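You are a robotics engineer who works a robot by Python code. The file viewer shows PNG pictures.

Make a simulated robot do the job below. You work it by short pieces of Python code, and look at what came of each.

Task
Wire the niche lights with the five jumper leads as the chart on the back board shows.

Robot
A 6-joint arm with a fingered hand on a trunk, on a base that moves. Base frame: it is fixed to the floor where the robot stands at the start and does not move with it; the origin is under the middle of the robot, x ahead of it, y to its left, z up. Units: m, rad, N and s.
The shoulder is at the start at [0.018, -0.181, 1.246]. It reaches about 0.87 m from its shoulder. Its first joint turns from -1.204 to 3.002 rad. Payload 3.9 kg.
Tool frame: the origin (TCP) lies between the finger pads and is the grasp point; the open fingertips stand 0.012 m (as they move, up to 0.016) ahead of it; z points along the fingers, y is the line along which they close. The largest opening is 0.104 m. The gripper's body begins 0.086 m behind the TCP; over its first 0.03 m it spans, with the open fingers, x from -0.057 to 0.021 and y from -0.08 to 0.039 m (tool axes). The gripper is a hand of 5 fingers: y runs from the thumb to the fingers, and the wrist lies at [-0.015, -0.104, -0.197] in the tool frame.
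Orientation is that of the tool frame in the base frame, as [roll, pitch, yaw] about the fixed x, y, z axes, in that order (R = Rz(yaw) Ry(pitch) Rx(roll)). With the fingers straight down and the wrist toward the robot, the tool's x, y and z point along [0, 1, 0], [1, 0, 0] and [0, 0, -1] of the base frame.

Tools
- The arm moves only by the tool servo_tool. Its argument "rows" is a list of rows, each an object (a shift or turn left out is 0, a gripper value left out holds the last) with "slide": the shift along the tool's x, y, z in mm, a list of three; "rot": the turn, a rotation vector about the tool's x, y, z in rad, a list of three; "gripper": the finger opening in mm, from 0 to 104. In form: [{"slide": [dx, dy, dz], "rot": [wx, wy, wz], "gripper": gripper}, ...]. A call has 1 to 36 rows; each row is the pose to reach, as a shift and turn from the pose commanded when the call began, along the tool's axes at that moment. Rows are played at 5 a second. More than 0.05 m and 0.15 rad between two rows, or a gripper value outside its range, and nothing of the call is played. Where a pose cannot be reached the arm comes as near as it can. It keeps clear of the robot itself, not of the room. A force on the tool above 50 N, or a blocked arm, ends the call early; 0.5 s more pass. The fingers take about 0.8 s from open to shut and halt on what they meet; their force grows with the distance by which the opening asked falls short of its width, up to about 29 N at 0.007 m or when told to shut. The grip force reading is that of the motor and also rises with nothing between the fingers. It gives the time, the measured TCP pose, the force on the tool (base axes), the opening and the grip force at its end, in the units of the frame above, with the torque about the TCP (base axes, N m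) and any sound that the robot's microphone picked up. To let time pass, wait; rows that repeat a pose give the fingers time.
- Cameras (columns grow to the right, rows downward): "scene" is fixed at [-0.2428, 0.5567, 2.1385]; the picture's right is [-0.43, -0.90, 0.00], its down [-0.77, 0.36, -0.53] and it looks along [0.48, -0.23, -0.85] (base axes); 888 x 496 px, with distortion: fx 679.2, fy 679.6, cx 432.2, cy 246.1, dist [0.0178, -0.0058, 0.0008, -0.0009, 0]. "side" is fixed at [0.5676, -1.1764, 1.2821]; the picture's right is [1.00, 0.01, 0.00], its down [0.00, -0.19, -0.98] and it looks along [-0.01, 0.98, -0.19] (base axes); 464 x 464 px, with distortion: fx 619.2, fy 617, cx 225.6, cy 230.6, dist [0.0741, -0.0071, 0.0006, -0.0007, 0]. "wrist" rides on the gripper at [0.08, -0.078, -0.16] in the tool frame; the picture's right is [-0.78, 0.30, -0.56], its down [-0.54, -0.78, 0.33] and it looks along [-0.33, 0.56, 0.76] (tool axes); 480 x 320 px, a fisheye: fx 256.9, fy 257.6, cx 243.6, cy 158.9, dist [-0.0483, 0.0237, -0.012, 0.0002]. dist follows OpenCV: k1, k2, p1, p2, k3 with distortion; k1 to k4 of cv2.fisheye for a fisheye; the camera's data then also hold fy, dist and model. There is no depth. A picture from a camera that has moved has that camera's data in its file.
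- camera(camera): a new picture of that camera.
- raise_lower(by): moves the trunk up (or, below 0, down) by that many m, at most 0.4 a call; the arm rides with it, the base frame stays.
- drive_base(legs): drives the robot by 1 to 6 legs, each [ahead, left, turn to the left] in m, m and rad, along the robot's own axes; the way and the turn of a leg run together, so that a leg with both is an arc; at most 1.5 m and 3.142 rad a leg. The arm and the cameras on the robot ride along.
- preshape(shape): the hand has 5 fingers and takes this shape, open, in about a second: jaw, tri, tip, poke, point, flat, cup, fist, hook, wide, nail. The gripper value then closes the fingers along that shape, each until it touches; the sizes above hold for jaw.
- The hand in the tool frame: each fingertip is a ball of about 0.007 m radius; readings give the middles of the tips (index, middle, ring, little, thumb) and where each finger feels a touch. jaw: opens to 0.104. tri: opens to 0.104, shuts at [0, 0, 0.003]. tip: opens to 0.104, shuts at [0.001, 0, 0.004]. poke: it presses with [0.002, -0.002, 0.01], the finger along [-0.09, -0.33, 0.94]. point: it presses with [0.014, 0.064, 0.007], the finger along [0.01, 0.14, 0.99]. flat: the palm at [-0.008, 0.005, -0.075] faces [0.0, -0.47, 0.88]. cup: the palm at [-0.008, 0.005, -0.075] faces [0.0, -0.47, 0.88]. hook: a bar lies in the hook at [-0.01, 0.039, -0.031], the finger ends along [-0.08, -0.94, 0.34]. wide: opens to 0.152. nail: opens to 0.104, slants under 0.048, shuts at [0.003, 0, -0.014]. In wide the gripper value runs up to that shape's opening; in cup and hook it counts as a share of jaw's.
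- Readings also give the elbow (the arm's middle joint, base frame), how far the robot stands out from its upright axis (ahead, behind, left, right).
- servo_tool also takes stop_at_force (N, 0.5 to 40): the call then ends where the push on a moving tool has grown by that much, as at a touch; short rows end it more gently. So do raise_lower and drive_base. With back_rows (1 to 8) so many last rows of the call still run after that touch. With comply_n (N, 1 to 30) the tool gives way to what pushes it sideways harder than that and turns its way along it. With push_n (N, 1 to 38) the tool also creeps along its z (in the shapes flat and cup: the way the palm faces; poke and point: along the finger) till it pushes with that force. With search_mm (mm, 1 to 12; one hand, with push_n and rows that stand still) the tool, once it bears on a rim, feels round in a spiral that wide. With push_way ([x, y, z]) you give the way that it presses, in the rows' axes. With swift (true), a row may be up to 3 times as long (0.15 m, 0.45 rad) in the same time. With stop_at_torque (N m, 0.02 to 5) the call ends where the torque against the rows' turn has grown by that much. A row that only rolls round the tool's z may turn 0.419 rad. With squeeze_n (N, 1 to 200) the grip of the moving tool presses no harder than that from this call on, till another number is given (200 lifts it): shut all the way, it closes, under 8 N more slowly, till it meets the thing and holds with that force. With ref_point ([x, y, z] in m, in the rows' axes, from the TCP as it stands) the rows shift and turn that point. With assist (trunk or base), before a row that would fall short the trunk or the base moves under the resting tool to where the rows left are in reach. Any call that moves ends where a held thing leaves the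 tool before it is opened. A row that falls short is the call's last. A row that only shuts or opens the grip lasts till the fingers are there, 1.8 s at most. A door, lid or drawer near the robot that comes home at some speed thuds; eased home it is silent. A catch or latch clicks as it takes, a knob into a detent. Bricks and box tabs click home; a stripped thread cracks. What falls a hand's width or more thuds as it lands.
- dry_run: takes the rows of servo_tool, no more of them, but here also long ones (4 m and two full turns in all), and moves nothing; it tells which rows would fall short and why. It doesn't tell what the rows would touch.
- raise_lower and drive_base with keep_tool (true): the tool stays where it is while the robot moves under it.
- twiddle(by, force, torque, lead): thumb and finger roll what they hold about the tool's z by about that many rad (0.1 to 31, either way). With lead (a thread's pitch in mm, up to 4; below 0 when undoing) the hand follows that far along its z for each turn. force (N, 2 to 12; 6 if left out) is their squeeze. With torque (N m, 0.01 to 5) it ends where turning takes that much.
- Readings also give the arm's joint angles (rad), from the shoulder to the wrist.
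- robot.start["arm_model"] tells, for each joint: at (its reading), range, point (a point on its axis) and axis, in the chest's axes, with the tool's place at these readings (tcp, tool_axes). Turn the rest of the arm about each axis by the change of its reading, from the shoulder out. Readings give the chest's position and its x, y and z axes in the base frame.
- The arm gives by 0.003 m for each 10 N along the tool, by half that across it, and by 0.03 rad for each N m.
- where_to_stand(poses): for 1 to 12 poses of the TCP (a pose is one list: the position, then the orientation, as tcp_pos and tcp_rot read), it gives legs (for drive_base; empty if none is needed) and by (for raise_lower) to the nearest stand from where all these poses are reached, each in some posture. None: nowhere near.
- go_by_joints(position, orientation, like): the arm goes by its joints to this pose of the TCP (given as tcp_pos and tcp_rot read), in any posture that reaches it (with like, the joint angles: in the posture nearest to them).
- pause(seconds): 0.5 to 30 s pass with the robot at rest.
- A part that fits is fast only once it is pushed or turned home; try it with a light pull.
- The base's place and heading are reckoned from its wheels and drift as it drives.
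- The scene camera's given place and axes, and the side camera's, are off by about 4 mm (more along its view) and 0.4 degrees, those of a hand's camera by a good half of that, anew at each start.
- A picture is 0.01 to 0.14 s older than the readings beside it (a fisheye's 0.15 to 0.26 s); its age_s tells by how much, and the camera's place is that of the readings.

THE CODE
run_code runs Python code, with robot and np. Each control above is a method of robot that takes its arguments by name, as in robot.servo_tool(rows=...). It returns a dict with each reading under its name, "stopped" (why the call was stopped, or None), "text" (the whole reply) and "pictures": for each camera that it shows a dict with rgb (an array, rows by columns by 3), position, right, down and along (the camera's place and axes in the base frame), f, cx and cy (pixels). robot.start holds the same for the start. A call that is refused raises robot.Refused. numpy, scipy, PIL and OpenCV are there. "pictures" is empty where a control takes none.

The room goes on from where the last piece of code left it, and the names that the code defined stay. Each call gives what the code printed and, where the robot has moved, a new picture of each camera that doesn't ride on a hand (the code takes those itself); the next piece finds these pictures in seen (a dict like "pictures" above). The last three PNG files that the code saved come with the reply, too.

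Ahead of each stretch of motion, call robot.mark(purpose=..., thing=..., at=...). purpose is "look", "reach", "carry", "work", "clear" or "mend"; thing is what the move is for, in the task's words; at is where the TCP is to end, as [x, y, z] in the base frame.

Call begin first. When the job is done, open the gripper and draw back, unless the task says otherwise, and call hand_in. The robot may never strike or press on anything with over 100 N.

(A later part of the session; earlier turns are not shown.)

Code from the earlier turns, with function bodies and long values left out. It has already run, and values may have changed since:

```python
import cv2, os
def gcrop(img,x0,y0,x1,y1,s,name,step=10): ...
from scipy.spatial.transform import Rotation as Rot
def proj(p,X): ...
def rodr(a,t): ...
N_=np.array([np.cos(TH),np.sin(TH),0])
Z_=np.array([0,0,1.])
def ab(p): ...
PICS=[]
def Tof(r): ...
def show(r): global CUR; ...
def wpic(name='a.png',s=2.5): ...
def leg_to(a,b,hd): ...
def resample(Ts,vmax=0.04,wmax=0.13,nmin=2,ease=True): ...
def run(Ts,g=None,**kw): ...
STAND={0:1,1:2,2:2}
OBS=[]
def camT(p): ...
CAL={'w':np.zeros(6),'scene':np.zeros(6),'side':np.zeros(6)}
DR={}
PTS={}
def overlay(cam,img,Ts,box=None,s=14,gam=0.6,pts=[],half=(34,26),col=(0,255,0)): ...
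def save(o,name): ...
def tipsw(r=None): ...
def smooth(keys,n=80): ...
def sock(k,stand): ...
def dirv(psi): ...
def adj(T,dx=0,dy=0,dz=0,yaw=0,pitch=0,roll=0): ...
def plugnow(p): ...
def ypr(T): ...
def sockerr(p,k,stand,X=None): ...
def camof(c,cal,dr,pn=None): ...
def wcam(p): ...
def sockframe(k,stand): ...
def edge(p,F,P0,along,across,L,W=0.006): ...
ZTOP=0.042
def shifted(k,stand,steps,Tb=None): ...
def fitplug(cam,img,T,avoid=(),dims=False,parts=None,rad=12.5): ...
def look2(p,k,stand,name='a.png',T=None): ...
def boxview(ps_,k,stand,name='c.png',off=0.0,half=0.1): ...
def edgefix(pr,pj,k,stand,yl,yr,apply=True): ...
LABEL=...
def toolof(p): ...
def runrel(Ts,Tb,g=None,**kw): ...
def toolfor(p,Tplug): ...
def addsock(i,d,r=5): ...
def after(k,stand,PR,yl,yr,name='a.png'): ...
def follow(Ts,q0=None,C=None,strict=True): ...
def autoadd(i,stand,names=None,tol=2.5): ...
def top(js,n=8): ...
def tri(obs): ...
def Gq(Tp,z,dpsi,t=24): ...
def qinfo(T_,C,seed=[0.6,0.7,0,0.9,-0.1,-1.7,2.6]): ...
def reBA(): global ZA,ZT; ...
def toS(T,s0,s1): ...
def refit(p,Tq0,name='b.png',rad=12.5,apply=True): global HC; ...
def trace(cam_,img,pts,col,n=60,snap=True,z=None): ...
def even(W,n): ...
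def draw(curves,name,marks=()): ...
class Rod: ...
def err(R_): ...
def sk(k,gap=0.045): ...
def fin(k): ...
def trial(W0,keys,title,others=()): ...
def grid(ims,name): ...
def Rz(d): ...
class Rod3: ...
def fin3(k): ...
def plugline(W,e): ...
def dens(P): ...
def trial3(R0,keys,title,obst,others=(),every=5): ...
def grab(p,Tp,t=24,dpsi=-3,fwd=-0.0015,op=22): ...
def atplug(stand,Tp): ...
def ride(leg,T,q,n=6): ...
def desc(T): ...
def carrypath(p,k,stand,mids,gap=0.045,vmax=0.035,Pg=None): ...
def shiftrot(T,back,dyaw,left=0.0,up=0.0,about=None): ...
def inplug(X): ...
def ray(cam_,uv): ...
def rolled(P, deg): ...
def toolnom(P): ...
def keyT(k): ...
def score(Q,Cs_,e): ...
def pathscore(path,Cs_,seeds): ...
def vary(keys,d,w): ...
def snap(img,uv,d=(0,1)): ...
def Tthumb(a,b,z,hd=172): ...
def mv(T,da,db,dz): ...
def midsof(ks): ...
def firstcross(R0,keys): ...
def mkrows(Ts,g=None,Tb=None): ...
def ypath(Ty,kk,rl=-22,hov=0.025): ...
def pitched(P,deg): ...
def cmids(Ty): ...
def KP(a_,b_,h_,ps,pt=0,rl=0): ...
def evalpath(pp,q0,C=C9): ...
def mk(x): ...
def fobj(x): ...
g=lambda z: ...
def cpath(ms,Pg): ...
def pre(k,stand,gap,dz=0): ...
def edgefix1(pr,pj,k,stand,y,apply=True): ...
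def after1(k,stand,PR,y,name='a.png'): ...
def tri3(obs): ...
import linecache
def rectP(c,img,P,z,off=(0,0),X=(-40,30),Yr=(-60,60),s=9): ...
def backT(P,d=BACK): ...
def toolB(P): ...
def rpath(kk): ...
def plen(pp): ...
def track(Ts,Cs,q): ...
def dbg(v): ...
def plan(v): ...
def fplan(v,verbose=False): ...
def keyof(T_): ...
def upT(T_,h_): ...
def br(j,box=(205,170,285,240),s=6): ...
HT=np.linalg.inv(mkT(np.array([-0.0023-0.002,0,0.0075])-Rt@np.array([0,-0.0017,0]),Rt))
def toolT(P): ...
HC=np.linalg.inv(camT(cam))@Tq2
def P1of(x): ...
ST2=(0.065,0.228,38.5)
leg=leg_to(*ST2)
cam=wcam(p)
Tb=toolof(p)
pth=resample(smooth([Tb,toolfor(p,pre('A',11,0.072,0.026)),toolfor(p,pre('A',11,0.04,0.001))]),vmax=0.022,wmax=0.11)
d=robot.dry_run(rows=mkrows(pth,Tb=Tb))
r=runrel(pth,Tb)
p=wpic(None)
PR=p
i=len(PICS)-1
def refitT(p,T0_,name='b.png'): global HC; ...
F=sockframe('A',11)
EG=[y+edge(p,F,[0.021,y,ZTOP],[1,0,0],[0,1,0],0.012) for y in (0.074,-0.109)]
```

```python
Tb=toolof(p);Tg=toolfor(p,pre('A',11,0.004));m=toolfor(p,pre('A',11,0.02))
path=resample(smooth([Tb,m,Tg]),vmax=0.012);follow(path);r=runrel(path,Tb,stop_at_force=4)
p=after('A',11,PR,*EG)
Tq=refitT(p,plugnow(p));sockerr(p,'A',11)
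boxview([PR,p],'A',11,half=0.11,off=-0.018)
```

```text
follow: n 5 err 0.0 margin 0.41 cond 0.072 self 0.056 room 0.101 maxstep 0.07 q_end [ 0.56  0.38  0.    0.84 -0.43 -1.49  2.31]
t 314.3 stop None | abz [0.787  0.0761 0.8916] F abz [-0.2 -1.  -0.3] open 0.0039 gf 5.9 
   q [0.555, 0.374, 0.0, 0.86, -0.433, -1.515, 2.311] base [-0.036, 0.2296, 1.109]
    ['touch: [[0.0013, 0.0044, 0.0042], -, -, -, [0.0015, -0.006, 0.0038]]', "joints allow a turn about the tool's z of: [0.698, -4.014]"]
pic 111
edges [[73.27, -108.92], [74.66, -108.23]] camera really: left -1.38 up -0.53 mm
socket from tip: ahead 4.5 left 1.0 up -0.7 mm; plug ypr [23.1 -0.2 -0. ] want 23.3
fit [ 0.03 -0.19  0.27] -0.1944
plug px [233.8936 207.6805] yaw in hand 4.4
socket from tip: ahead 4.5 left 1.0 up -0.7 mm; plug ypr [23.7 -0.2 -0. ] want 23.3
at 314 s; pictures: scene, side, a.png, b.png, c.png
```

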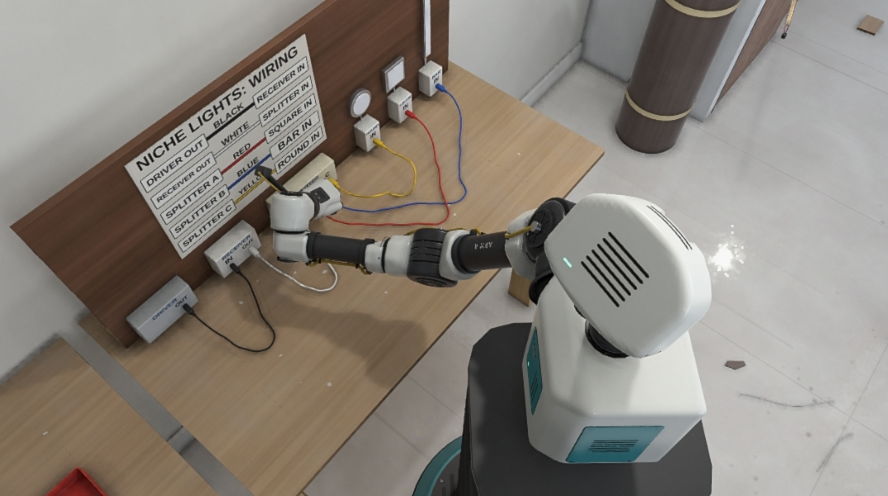

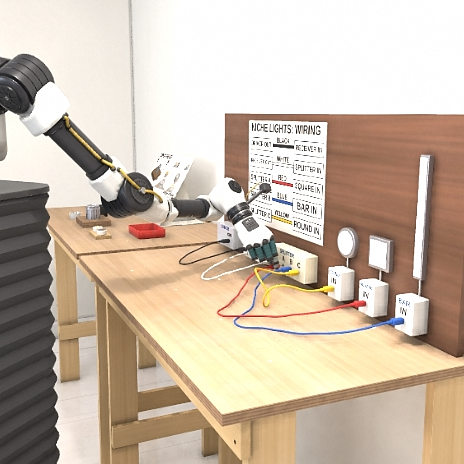

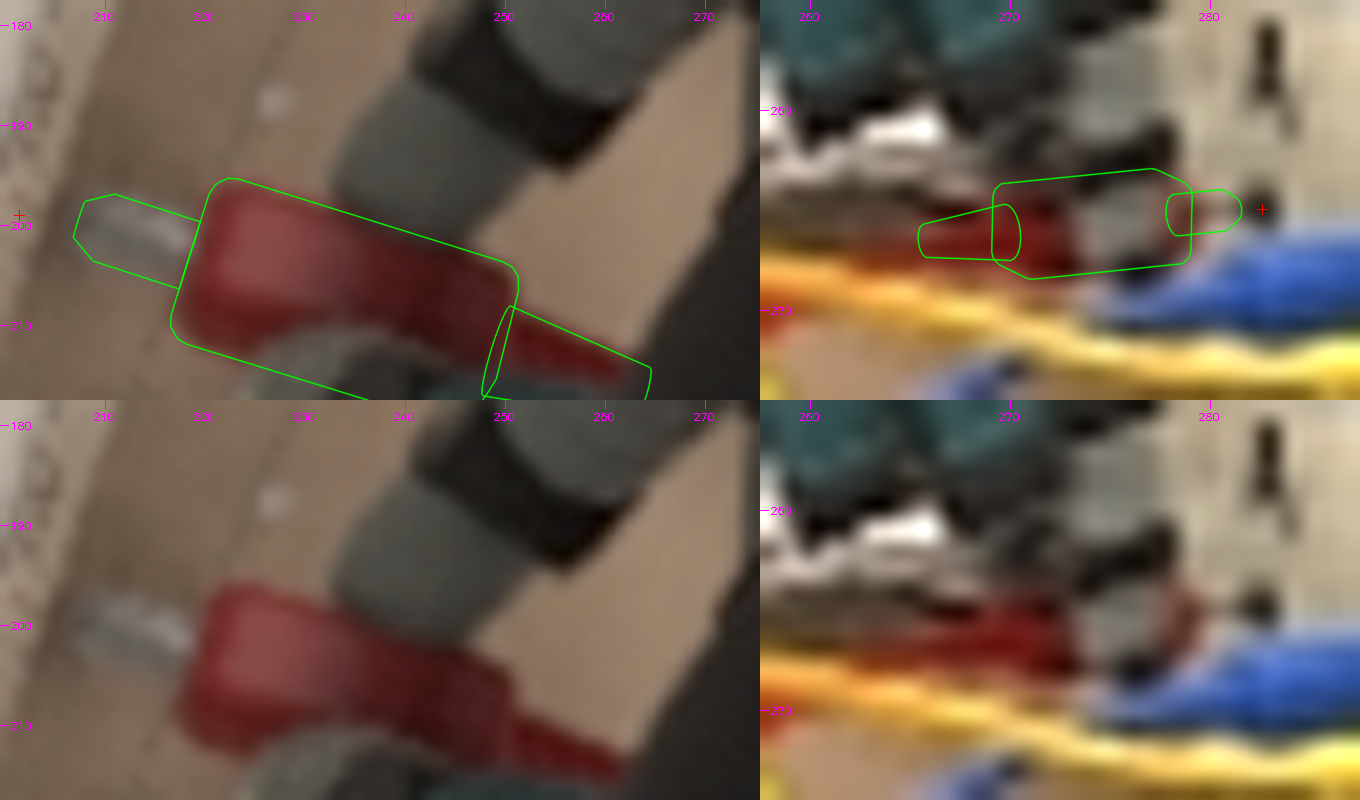

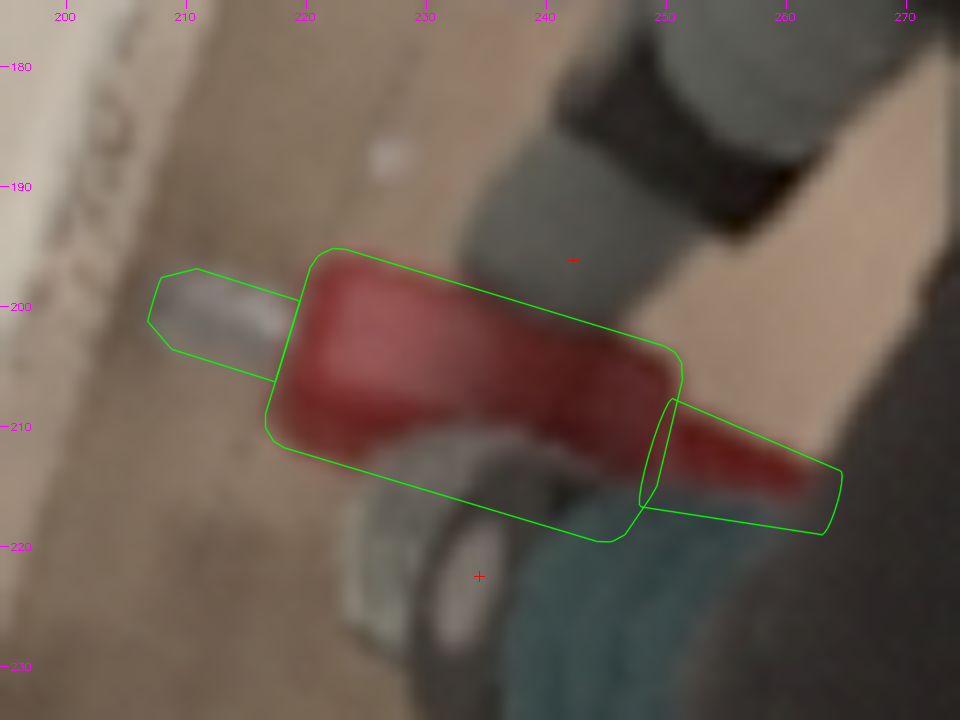

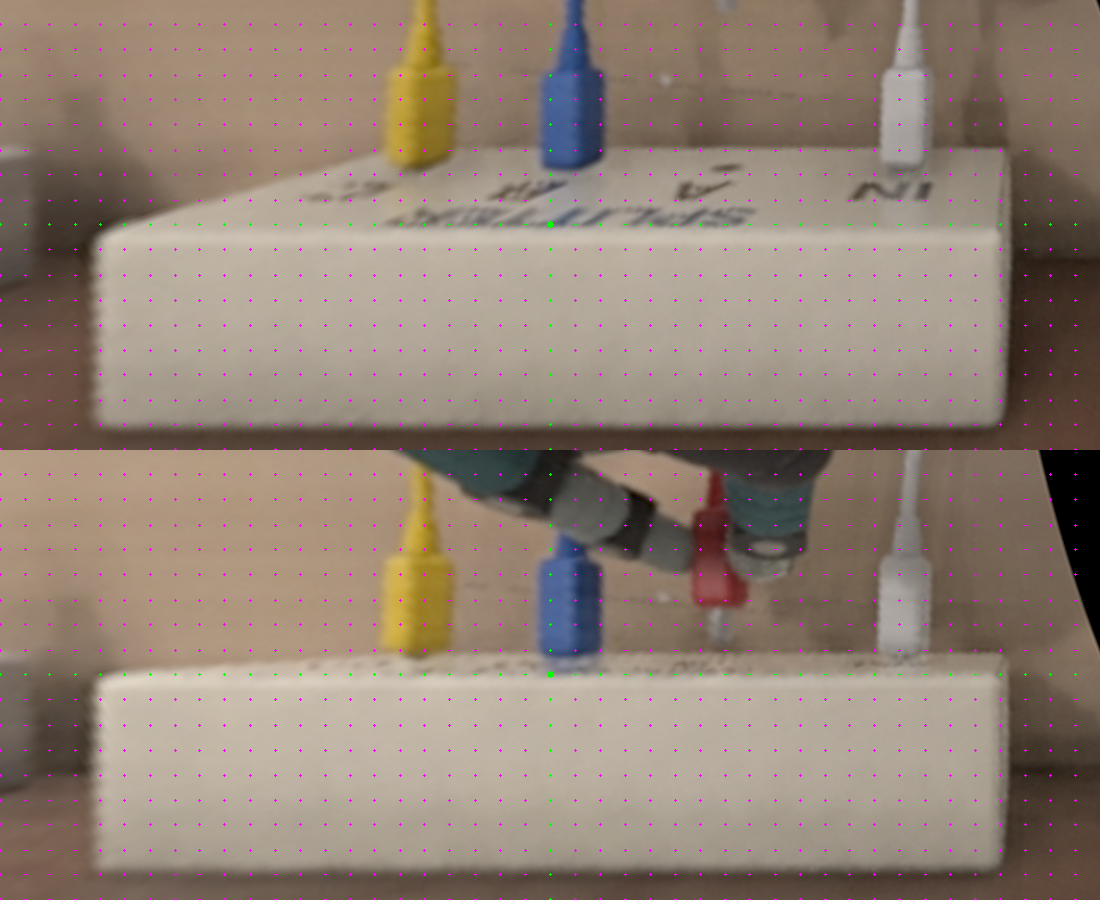

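```python
Tb=toolof(p);Pg=pre('A',11,0.0018,0.0004);Pg[:3,3]+=-0.0002*Pg[:3,1];Tg=toolfor(p,Pg)
path=[Tg]+shifted('A',11,[(x_,0,0) for x_ in (1.3,2.8,4.8,6.8)],Tg)
robot.mark(purpose="work",thing="second plug of the red lead into "+LABEL['A'],at=[float(x_) for x_ in Tg[:3,3]+0.012*N_])
r=runrel(path,Tb,stop_at_force=5)
p=after('A',11,PR,*EG)
```

```text
t 315.9 stop None | abz [0.7957 0.0768 0.8916] F abz [-4.5 -0.6  1. ] open 0.0052 gf 13.0 
   q [0.606, 0.372, 0.0, 0.777, -0.445, -1.485, 2.321] base [-0.0361, 0.2296, 1.109]
    ['touch: [[0.0015, 0.0062, 0.0057], -, -, -, [-0.0002, -0.0057, 0.0033]]', "joints allow a turn about the tool's z of: [0.524, -3.84]"]
pic 112
edges [[73.27, -108.92], [75.46, -107.53]] camera really: left -2.17 up -0.59 mm
socket from tip: ahead -3.5 left 0.8 up -0.7 mm; plug ypr [23.1 -0.3 -0. ] want 23.3
at 316 s; pictures: scene, side, a.png
```

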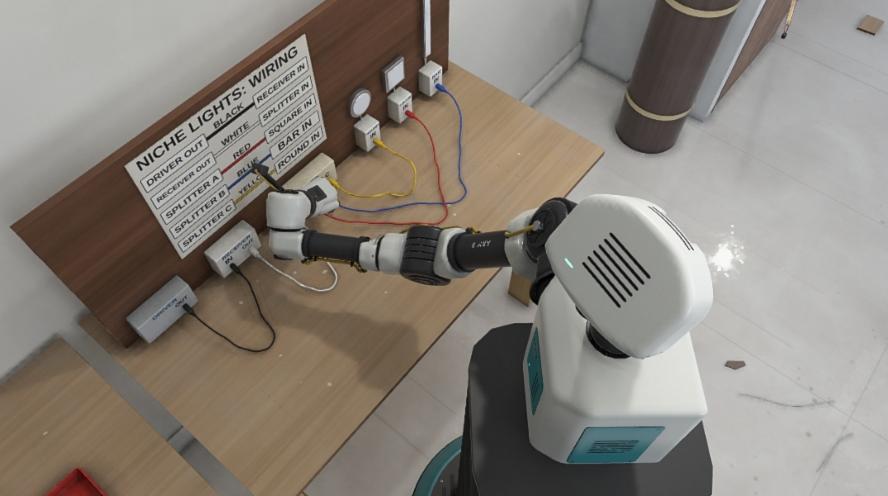

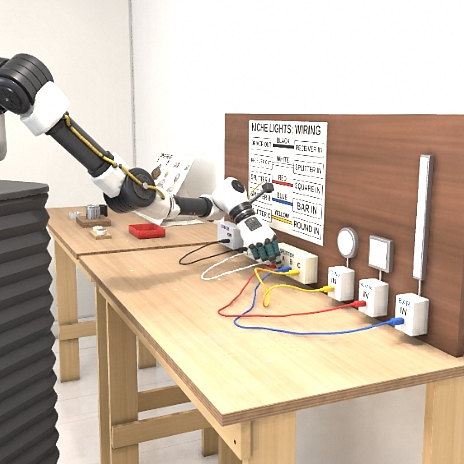

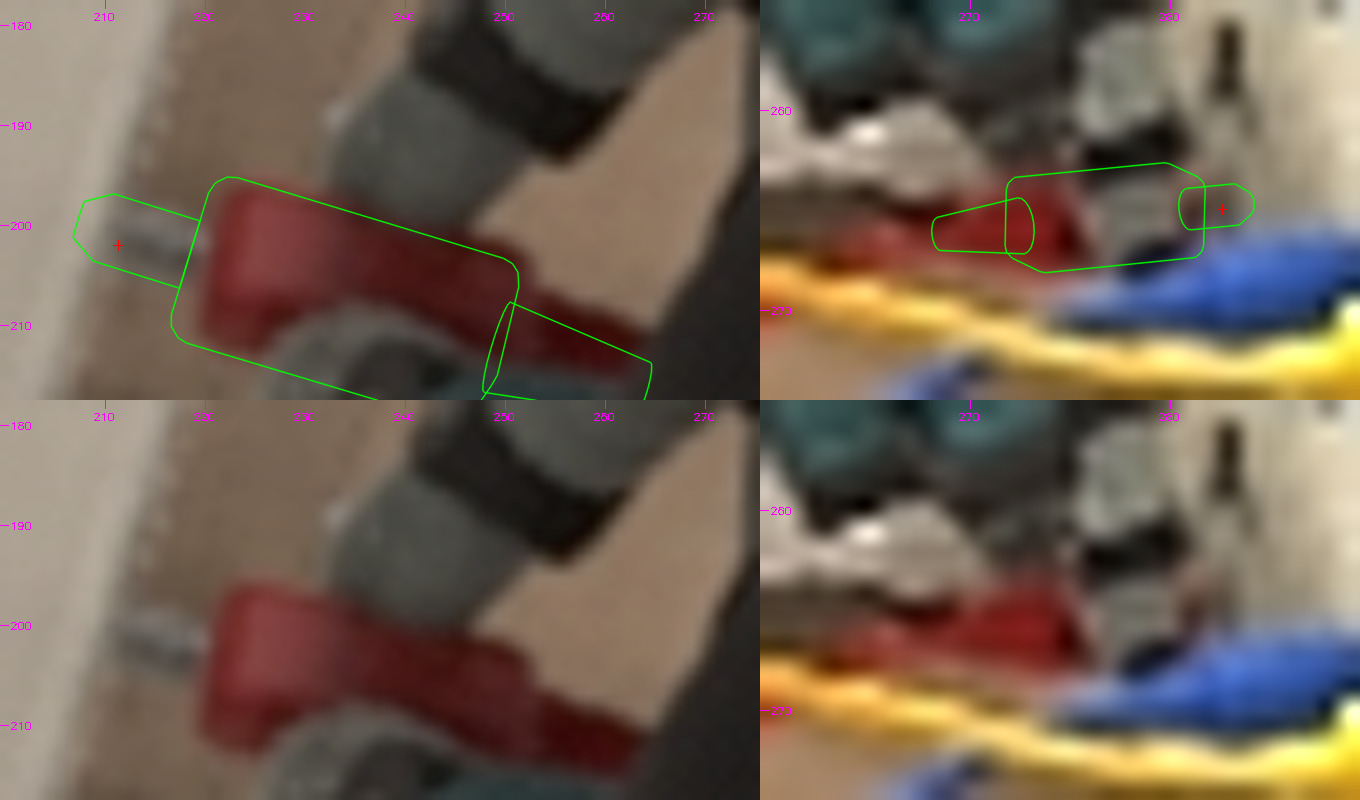

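```python
def br(j,box=(195,180,265,225),s=7):
    im=(255*(PICS[j]['rgb']/255.)**0.6).astype(np.uint8);o=gcrop(im,*box,s,None);r_=PICS[j]['r'];cv2.putText(o,'%d %s'%(j,np.round(ab(np.array(r_['wrist_force'])),1)),(10,300),0,0.7,(0,255,255),2);return o
save(np.vstack([np.hstack([br(j) for j in (9,10,13)]),np.hstack([br(j) for j in (14,15,16)]),np.hstack([br(j) for j in (17,111,112)])]),'a.png')
for j in (9,10,12,13,14,15,16,17,18): print(j,ab(Tof(PICS[j]['r'])[:3,3]).round(4),np.round(PICS[j]['r']['wrist_torque'],3))
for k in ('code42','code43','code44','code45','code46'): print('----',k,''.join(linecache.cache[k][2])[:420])
Tq=refitT(p,adj(plugnow(p),-1.6,-1.2,0,3.5));sockerr(p,'A',11)
print(CUR['wrist_force'],CUR['wrist_torque'])
```

```text
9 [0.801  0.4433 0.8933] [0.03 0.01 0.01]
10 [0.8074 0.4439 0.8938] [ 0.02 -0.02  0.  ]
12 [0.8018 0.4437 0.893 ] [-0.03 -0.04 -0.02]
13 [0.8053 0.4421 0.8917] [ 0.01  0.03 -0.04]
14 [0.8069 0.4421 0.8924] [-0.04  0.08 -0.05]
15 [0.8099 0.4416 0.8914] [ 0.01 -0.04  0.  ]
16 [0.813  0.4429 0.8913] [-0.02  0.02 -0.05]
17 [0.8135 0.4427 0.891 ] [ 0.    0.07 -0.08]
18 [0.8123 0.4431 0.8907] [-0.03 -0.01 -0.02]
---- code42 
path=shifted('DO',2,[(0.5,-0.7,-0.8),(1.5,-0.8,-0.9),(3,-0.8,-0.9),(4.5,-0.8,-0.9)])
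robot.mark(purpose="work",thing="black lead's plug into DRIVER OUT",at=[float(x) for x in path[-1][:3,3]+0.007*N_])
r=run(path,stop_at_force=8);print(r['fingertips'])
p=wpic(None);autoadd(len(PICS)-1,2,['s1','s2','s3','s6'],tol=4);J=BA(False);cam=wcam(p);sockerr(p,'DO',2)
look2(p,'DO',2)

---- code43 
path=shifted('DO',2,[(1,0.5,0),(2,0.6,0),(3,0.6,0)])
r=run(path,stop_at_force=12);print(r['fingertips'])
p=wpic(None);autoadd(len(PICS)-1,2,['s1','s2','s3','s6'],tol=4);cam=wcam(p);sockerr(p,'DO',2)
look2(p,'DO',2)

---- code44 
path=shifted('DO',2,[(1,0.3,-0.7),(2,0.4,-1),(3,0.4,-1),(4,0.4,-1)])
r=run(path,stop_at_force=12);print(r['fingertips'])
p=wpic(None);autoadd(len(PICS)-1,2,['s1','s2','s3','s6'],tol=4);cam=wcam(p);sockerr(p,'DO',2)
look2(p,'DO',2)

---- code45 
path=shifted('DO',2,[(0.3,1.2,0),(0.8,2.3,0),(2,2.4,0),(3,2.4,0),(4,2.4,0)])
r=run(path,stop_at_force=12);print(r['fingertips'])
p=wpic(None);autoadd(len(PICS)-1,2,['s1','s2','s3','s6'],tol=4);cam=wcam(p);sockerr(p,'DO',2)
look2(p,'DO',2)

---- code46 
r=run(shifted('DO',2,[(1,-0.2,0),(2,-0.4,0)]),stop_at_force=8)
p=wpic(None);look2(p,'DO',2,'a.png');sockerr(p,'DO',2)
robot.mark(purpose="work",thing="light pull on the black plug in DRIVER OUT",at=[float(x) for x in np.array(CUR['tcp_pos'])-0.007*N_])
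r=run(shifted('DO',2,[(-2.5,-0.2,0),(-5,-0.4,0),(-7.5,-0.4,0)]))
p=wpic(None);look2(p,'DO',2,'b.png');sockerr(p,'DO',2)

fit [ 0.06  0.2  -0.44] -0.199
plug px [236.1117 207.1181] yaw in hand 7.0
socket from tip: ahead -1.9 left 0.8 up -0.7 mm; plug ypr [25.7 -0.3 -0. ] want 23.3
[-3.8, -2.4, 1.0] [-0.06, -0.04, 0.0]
at 316 s; pictures: a.png, b.png
```

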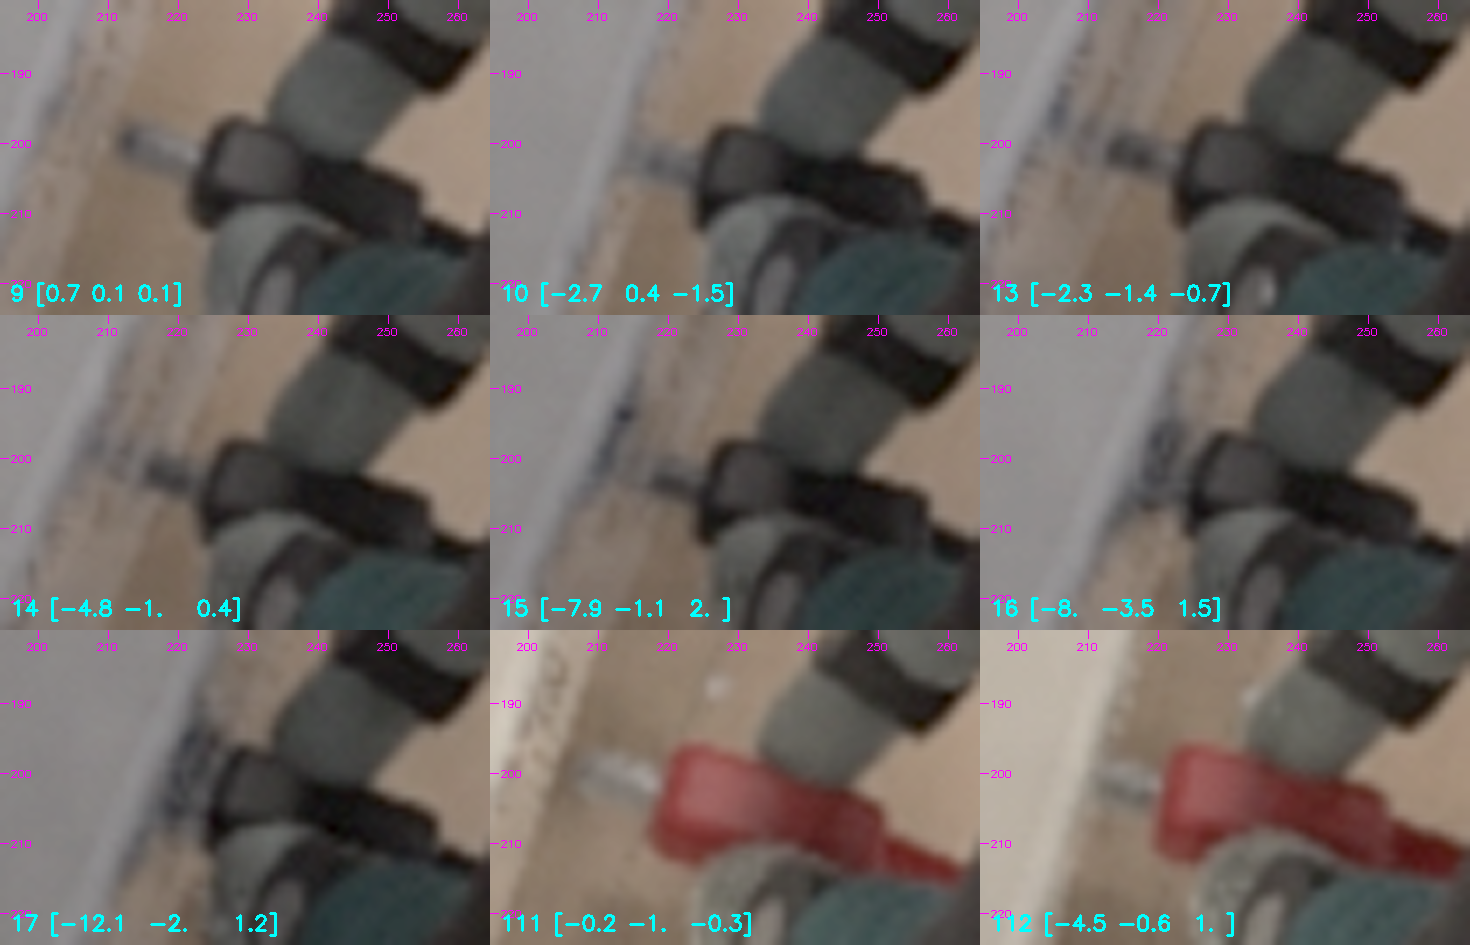

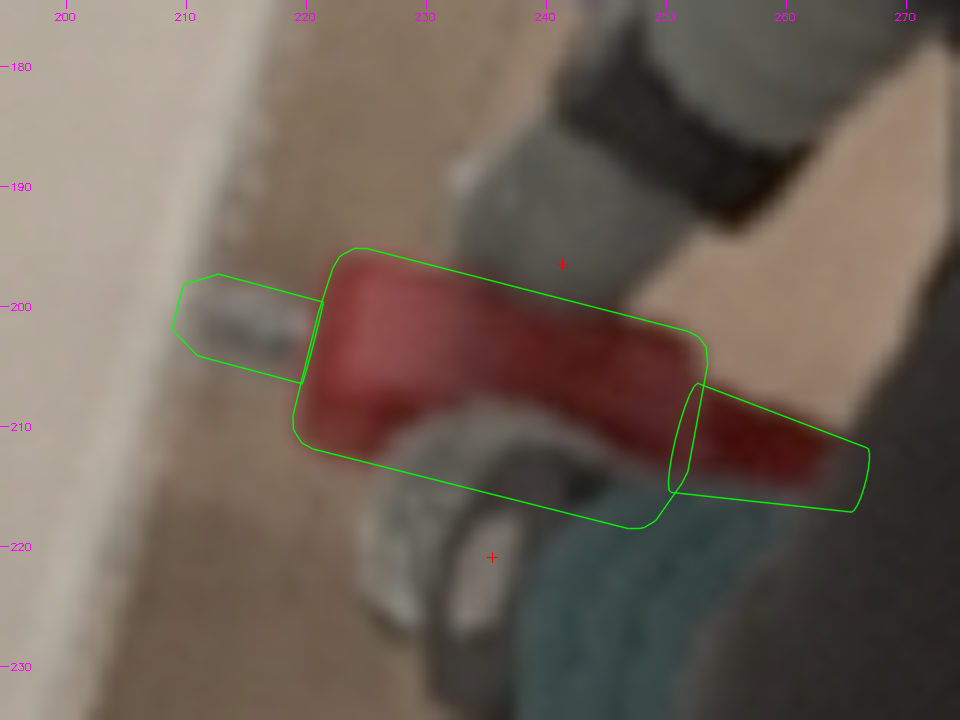

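```python
Tn=Tof(CUR);pth=shifted('A',11,[(0.6,0.7,0),(1.8,1.3,0),(3.6,1.4,0),(5.6,1.4,0),(7.6,1.4,0),(9.6,1.4,0),(11.4,1.4,0),(12.8,1.4,0)])
for j,T_ in enumerate(pth): T_[:3,:3]=rodr(Z_,np.radians(-1.5*min(1,(j+1)/2)))@T_[:3,:3]
r=run(pth,stop_at_force=14,squeeze_n=22)
p=after('A',11,PR,*EG)
```

```text
t 318.4 stop stopped in row 8: the force on the tool changed by as much as was asked; the commanded pose now lies on the row's line, as far along as the tool got | abz [0.8016 0.0762 0.8911] F abz [-8.6 -1.7  2.2] open 0.003 gf 22.0 
   q [0.668, 0.367, 0.0, 0.667, -0.464, -1.461, 2.349] base [-0.0359, 0.2297, 1.109]
    ['touch: [[0.0003, 0.0077, 0.0043], -, -, -, [-0.0027, -0.0044, 0.0022]]', "joints allow a turn about the tool's z of: [0.349, -3.665]", "stopped in row 8: the force on the tool changed by as much as was asked; the commanded pose now lies on the row's line, as far along as the tool got"]
   end err mm [-7.  -1.7 -0.5] deg [-0.26 -0.4   0.04]
pic 113
edges [[73.27, -108.92], [74.46, -108.27]] camera really: left -1.17 up -0.40 mm
socket from tip: ahead -7.8 left 1.7 up 0.8 mm; plug ypr [24.  -0.8 -0.2] want 23.3
at 318 s; pictures: scene, side, a.png
```

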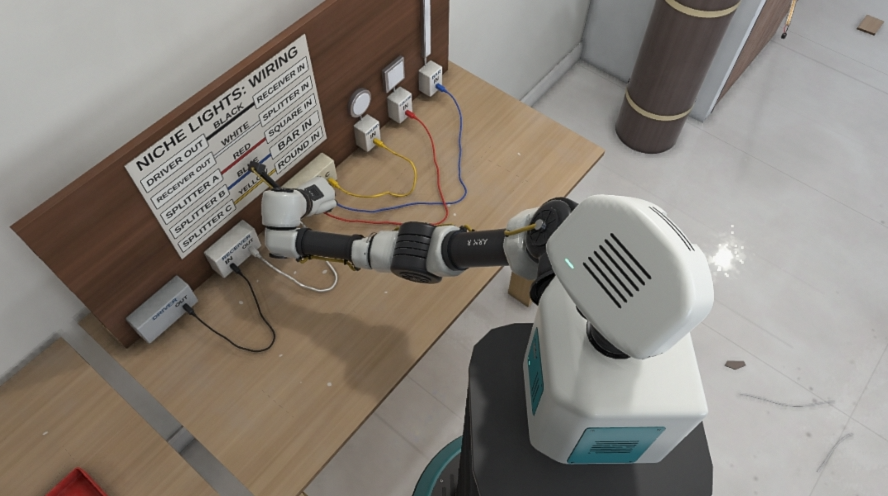

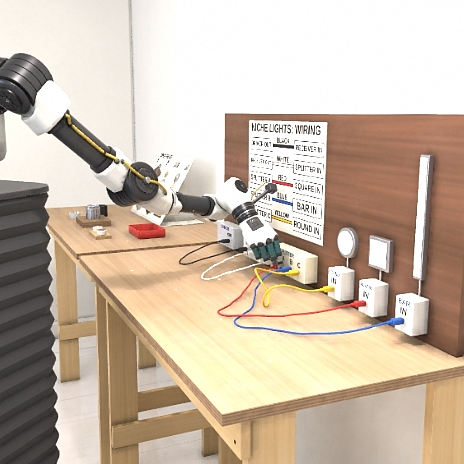

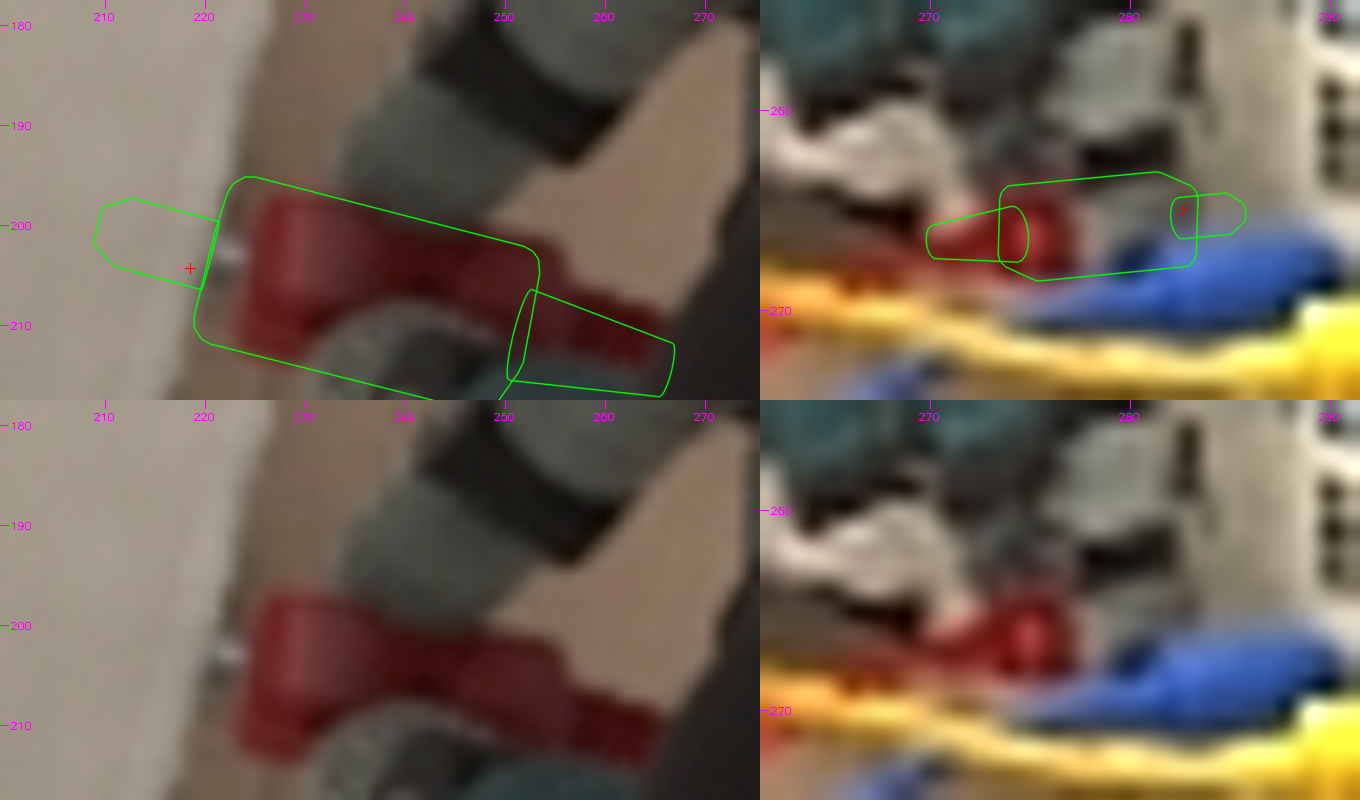

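```python
Tq=refitT(p,adj(plugnow(p),-2.6,-0.6,0,3));sockerr(p,'A',11)
boxview([PR,p],'A',11,half=0.06,off=0.0)
T=toolof(p);print('hand heading',np.degrees(np.arctan2(T[1,0],T[0,0])),CUR['fingertips'][0],CUR['fingertips'][4])
```

```text
fit [-0.4   0.12  0.87] -0.152
plug px [239.9521 207.4879] yaw in hand 11.6
socket from tip: ahead -4.7 left 0.5 up 0.8 mm; plug ypr [28.7 -0.8 -0.1] want 23.3
hand heading 17.080226719004305 [0.0007, 0.0104, 0.0048] [-0.004, -0.0087, 0.0016]
at 318 s; pictures: b.png, c.png
```

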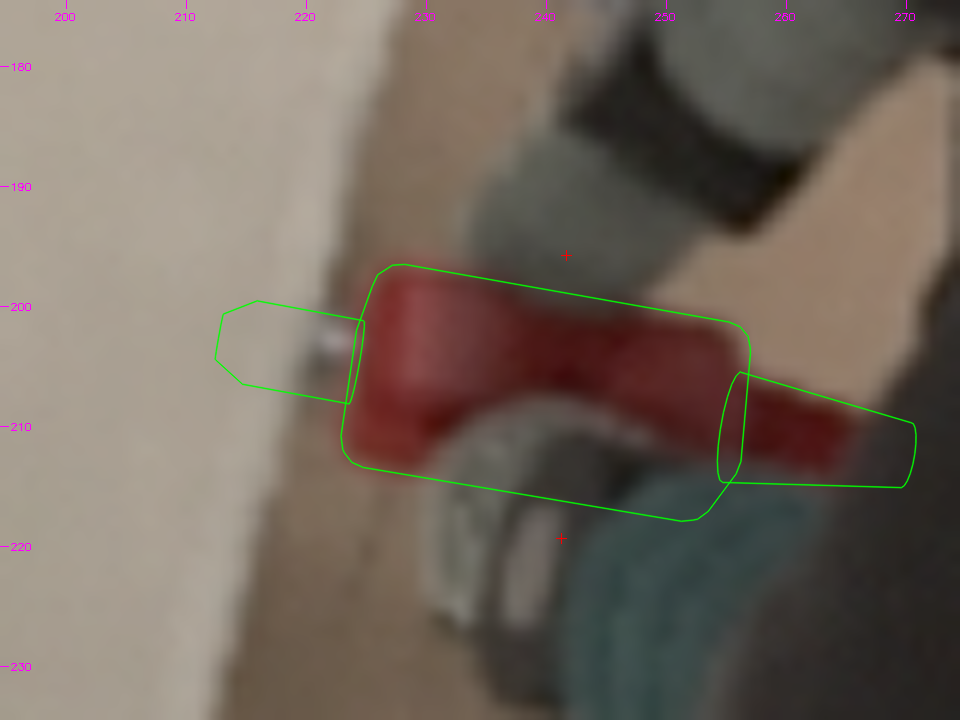

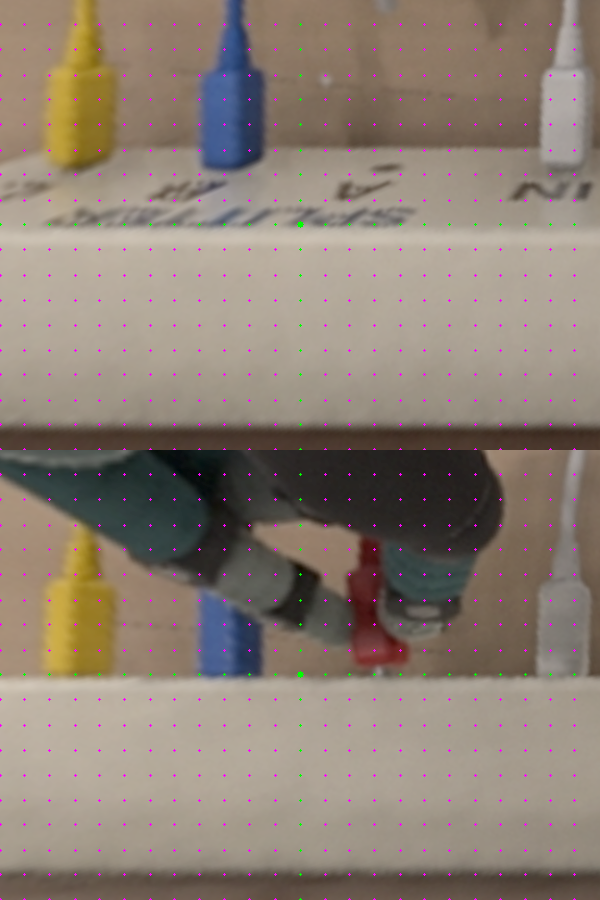

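```python
X_,psiA=sock('A',11);fw=dirv(psiA);lf=dirv(psiA+90)
Tc=toolof(p).copy();Tc[:3,3]+=0.004*fw+0.0006*lf-0.0006*Z_
Tg=toolT(adj(pre('A',11,-0.0047),-1.5,0,-3.6,-1.0))
print('goal from the commanded pose, mm',(np.array([fw,lf,Z_])@(Tg[:3,3]-Tc[:3,3])*1000).round(1),np.degrees(Rot.from_matrix(Tg[:3,:3]@Tc[:3,:3].T).as_rotvec()).round(1))
T1=Tc.copy();T1[:3,3]+=-0.0035*fw+0.0005*lf;T2=Tc.copy();T2[:3,3]+=-0.0055*fw+0.001*lf
rows=mkrows([T1,T2,T2,Tg,Tg],Tb=Tc)
for r_ in rows[1:]: r_['gripper']=18.0
robot.mark(purpose="mend",thing="second plug of the red lead: grip it lower for the press",at=[float(x_) for x_ in Tg[:3,3]])
r=robot.servo_tool(rows=rows);show(r)
p=wpic(None);STAND[len(PICS)-1]=11;edgefix(PR,p,'A',11,*EG);cam=wcam(p)
Pa=pre('A',11,-0.0047);look2(p,'A',11,'a.png',T=Pa)
print('aligned plug in the pinch frame',((np.linalg.inv(toolof(p)@HT)@Pa)[:3,3]*1000).round(1))
save(overlay(cam,p['rgb'],[Pa],(195,165,285,245),10,gam=.7,pts=tipsw()[[0,4]]),'b.png')
```

```text
goal from the commanded pose, mm [-9.9 -0.4 -2. ] [ 0.5 -1.   1.2]
t 319.9 stop None | abz [0.7918 0.0776 0.8884] F abz [0.9 1.5 0.5] open 0.0167 gf 0.0 
   q [0.574, 0.365, 0.0, 0.815, -0.452, -1.487, 2.346] base [-0.0361, 0.2296, 1.109]
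    ["joints allow a turn about the tool's z of: [0.698, -4.014]"]
pic 114
edges [[73.27, -108.92], [75.37, -108.06]] camera really: left -2.09 up -0.92 mm
aligned plug in the pinch frame [ 5.4 -0.6  3.3]
at 320 s; pictures: scene, side, a.png, b.png
```

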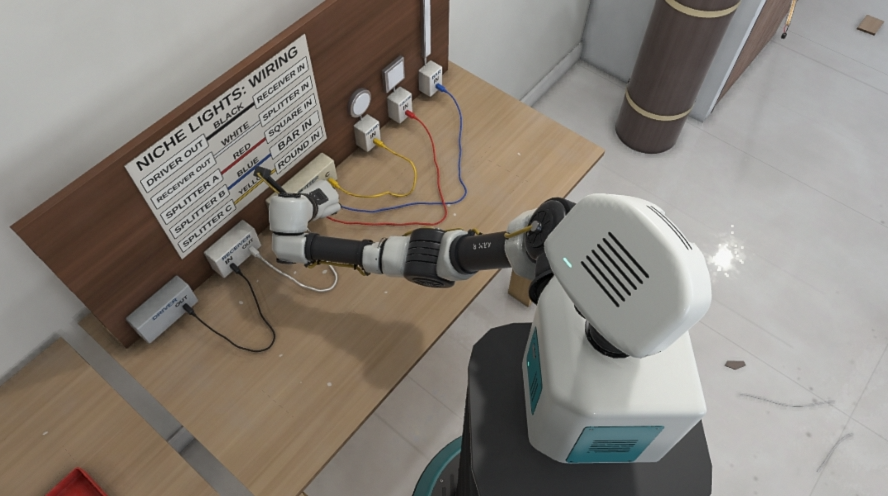

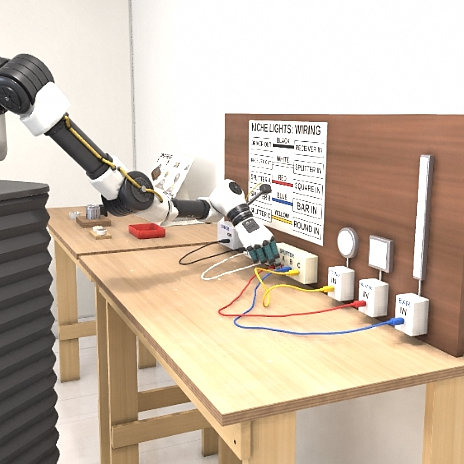

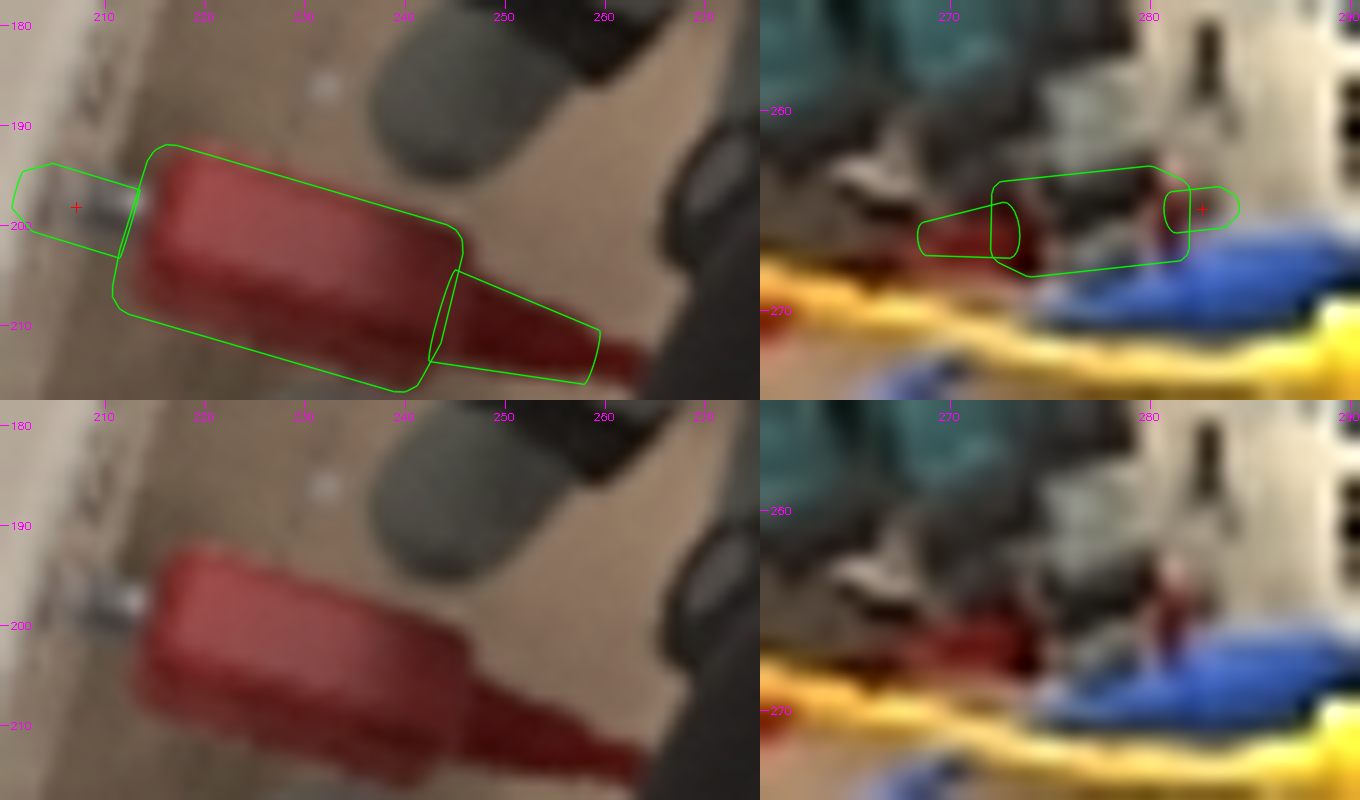

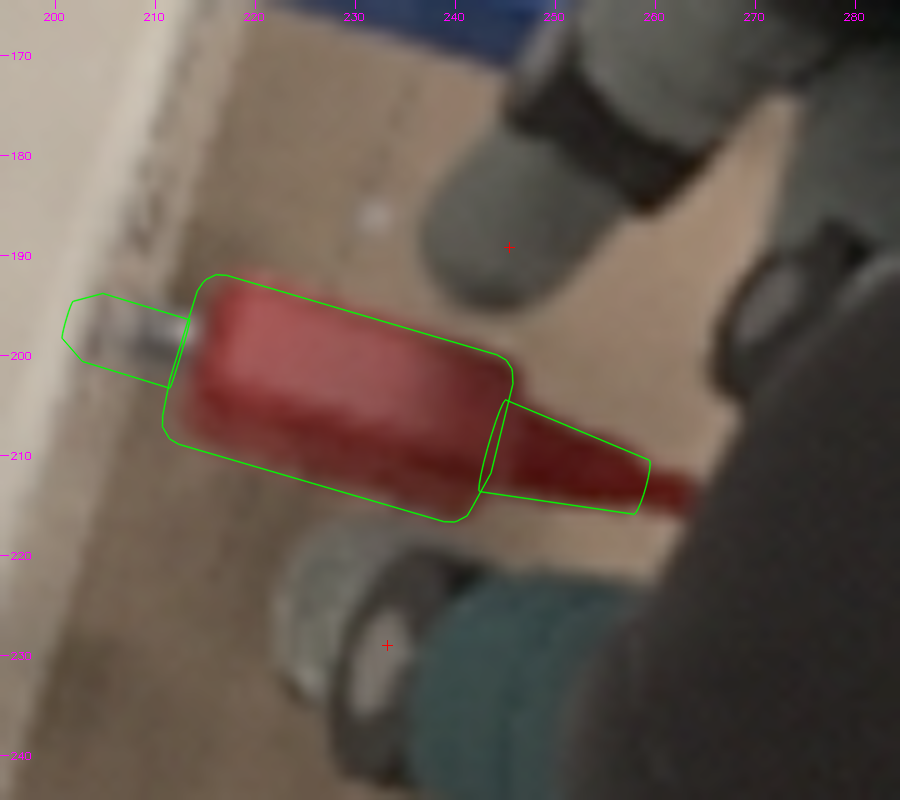

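```python
Tn=Tof(CUR);T1=Tn.copy();T1[:3,3]+=0.0024*fw-0.0005*lf-0.0006*Z_
rows=mkrows([T1]*5,Tb=Tn)
for r_ in rows[1:]: r_['gripper']=0.0
r=robot.servo_tool(rows=rows,squeeze_n=22);show(r);print(r['fingertips'][0],r['fingertips'][4])
p=wpic(None);STAND[len(PICS)-1]=11;edgefix(PR,p,'A',11,*EG);cam=wcam(p)
Tq=refitT(p,pre('A',11,-0.0037));sockerr(p,'A',11);look2(p,'A',11,'a.png')
print('plug in the pinch frame',((np.linalg.inv(toolof(p)@HT)@Tq)[:3,3]*1000).round(1))
```

```text
t 322.7 stop None | abz [0.7946 0.0759 0.8886] F abz [ 3.1 -0.1 -0.8] open 0.0062 gf 22.0 
   q [0.585, 0.367, 0.0, 0.799, -0.454, -1.478, 2.346] base [-0.036, 0.2296, 1.109]
    ['mean force: [0.71, 0.05, -0.07]', 'touch: [[0.0012, 0.0044, 0.0039], -, -, -, [-0.0006, -0.0071, 0.0033]]', "joints allow a turn about the tool's z of: [0.524, -3.84]"]
[0.001, 0.0082, 0.0048] [0.0005, -0.0114, 0.0032]
pic 115
edges [[73.27, -108.92], [74.38, -109.48]] camera really: left -1.12 up -1.26 mm
fit [-0.23 -0.56  0.82] -0.1825
plug px [234.3484 205.9712] yaw in hand 6.5
socket from tip: ahead -3.5 left -0.1 up 0.0 mm; plug ypr [24.9 -0.   0. ] want 23.3
plug in the pinch frame [ 0.5 -1.   3.4]
at 323 s; pictures: scene, side, b.png, a.png
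```

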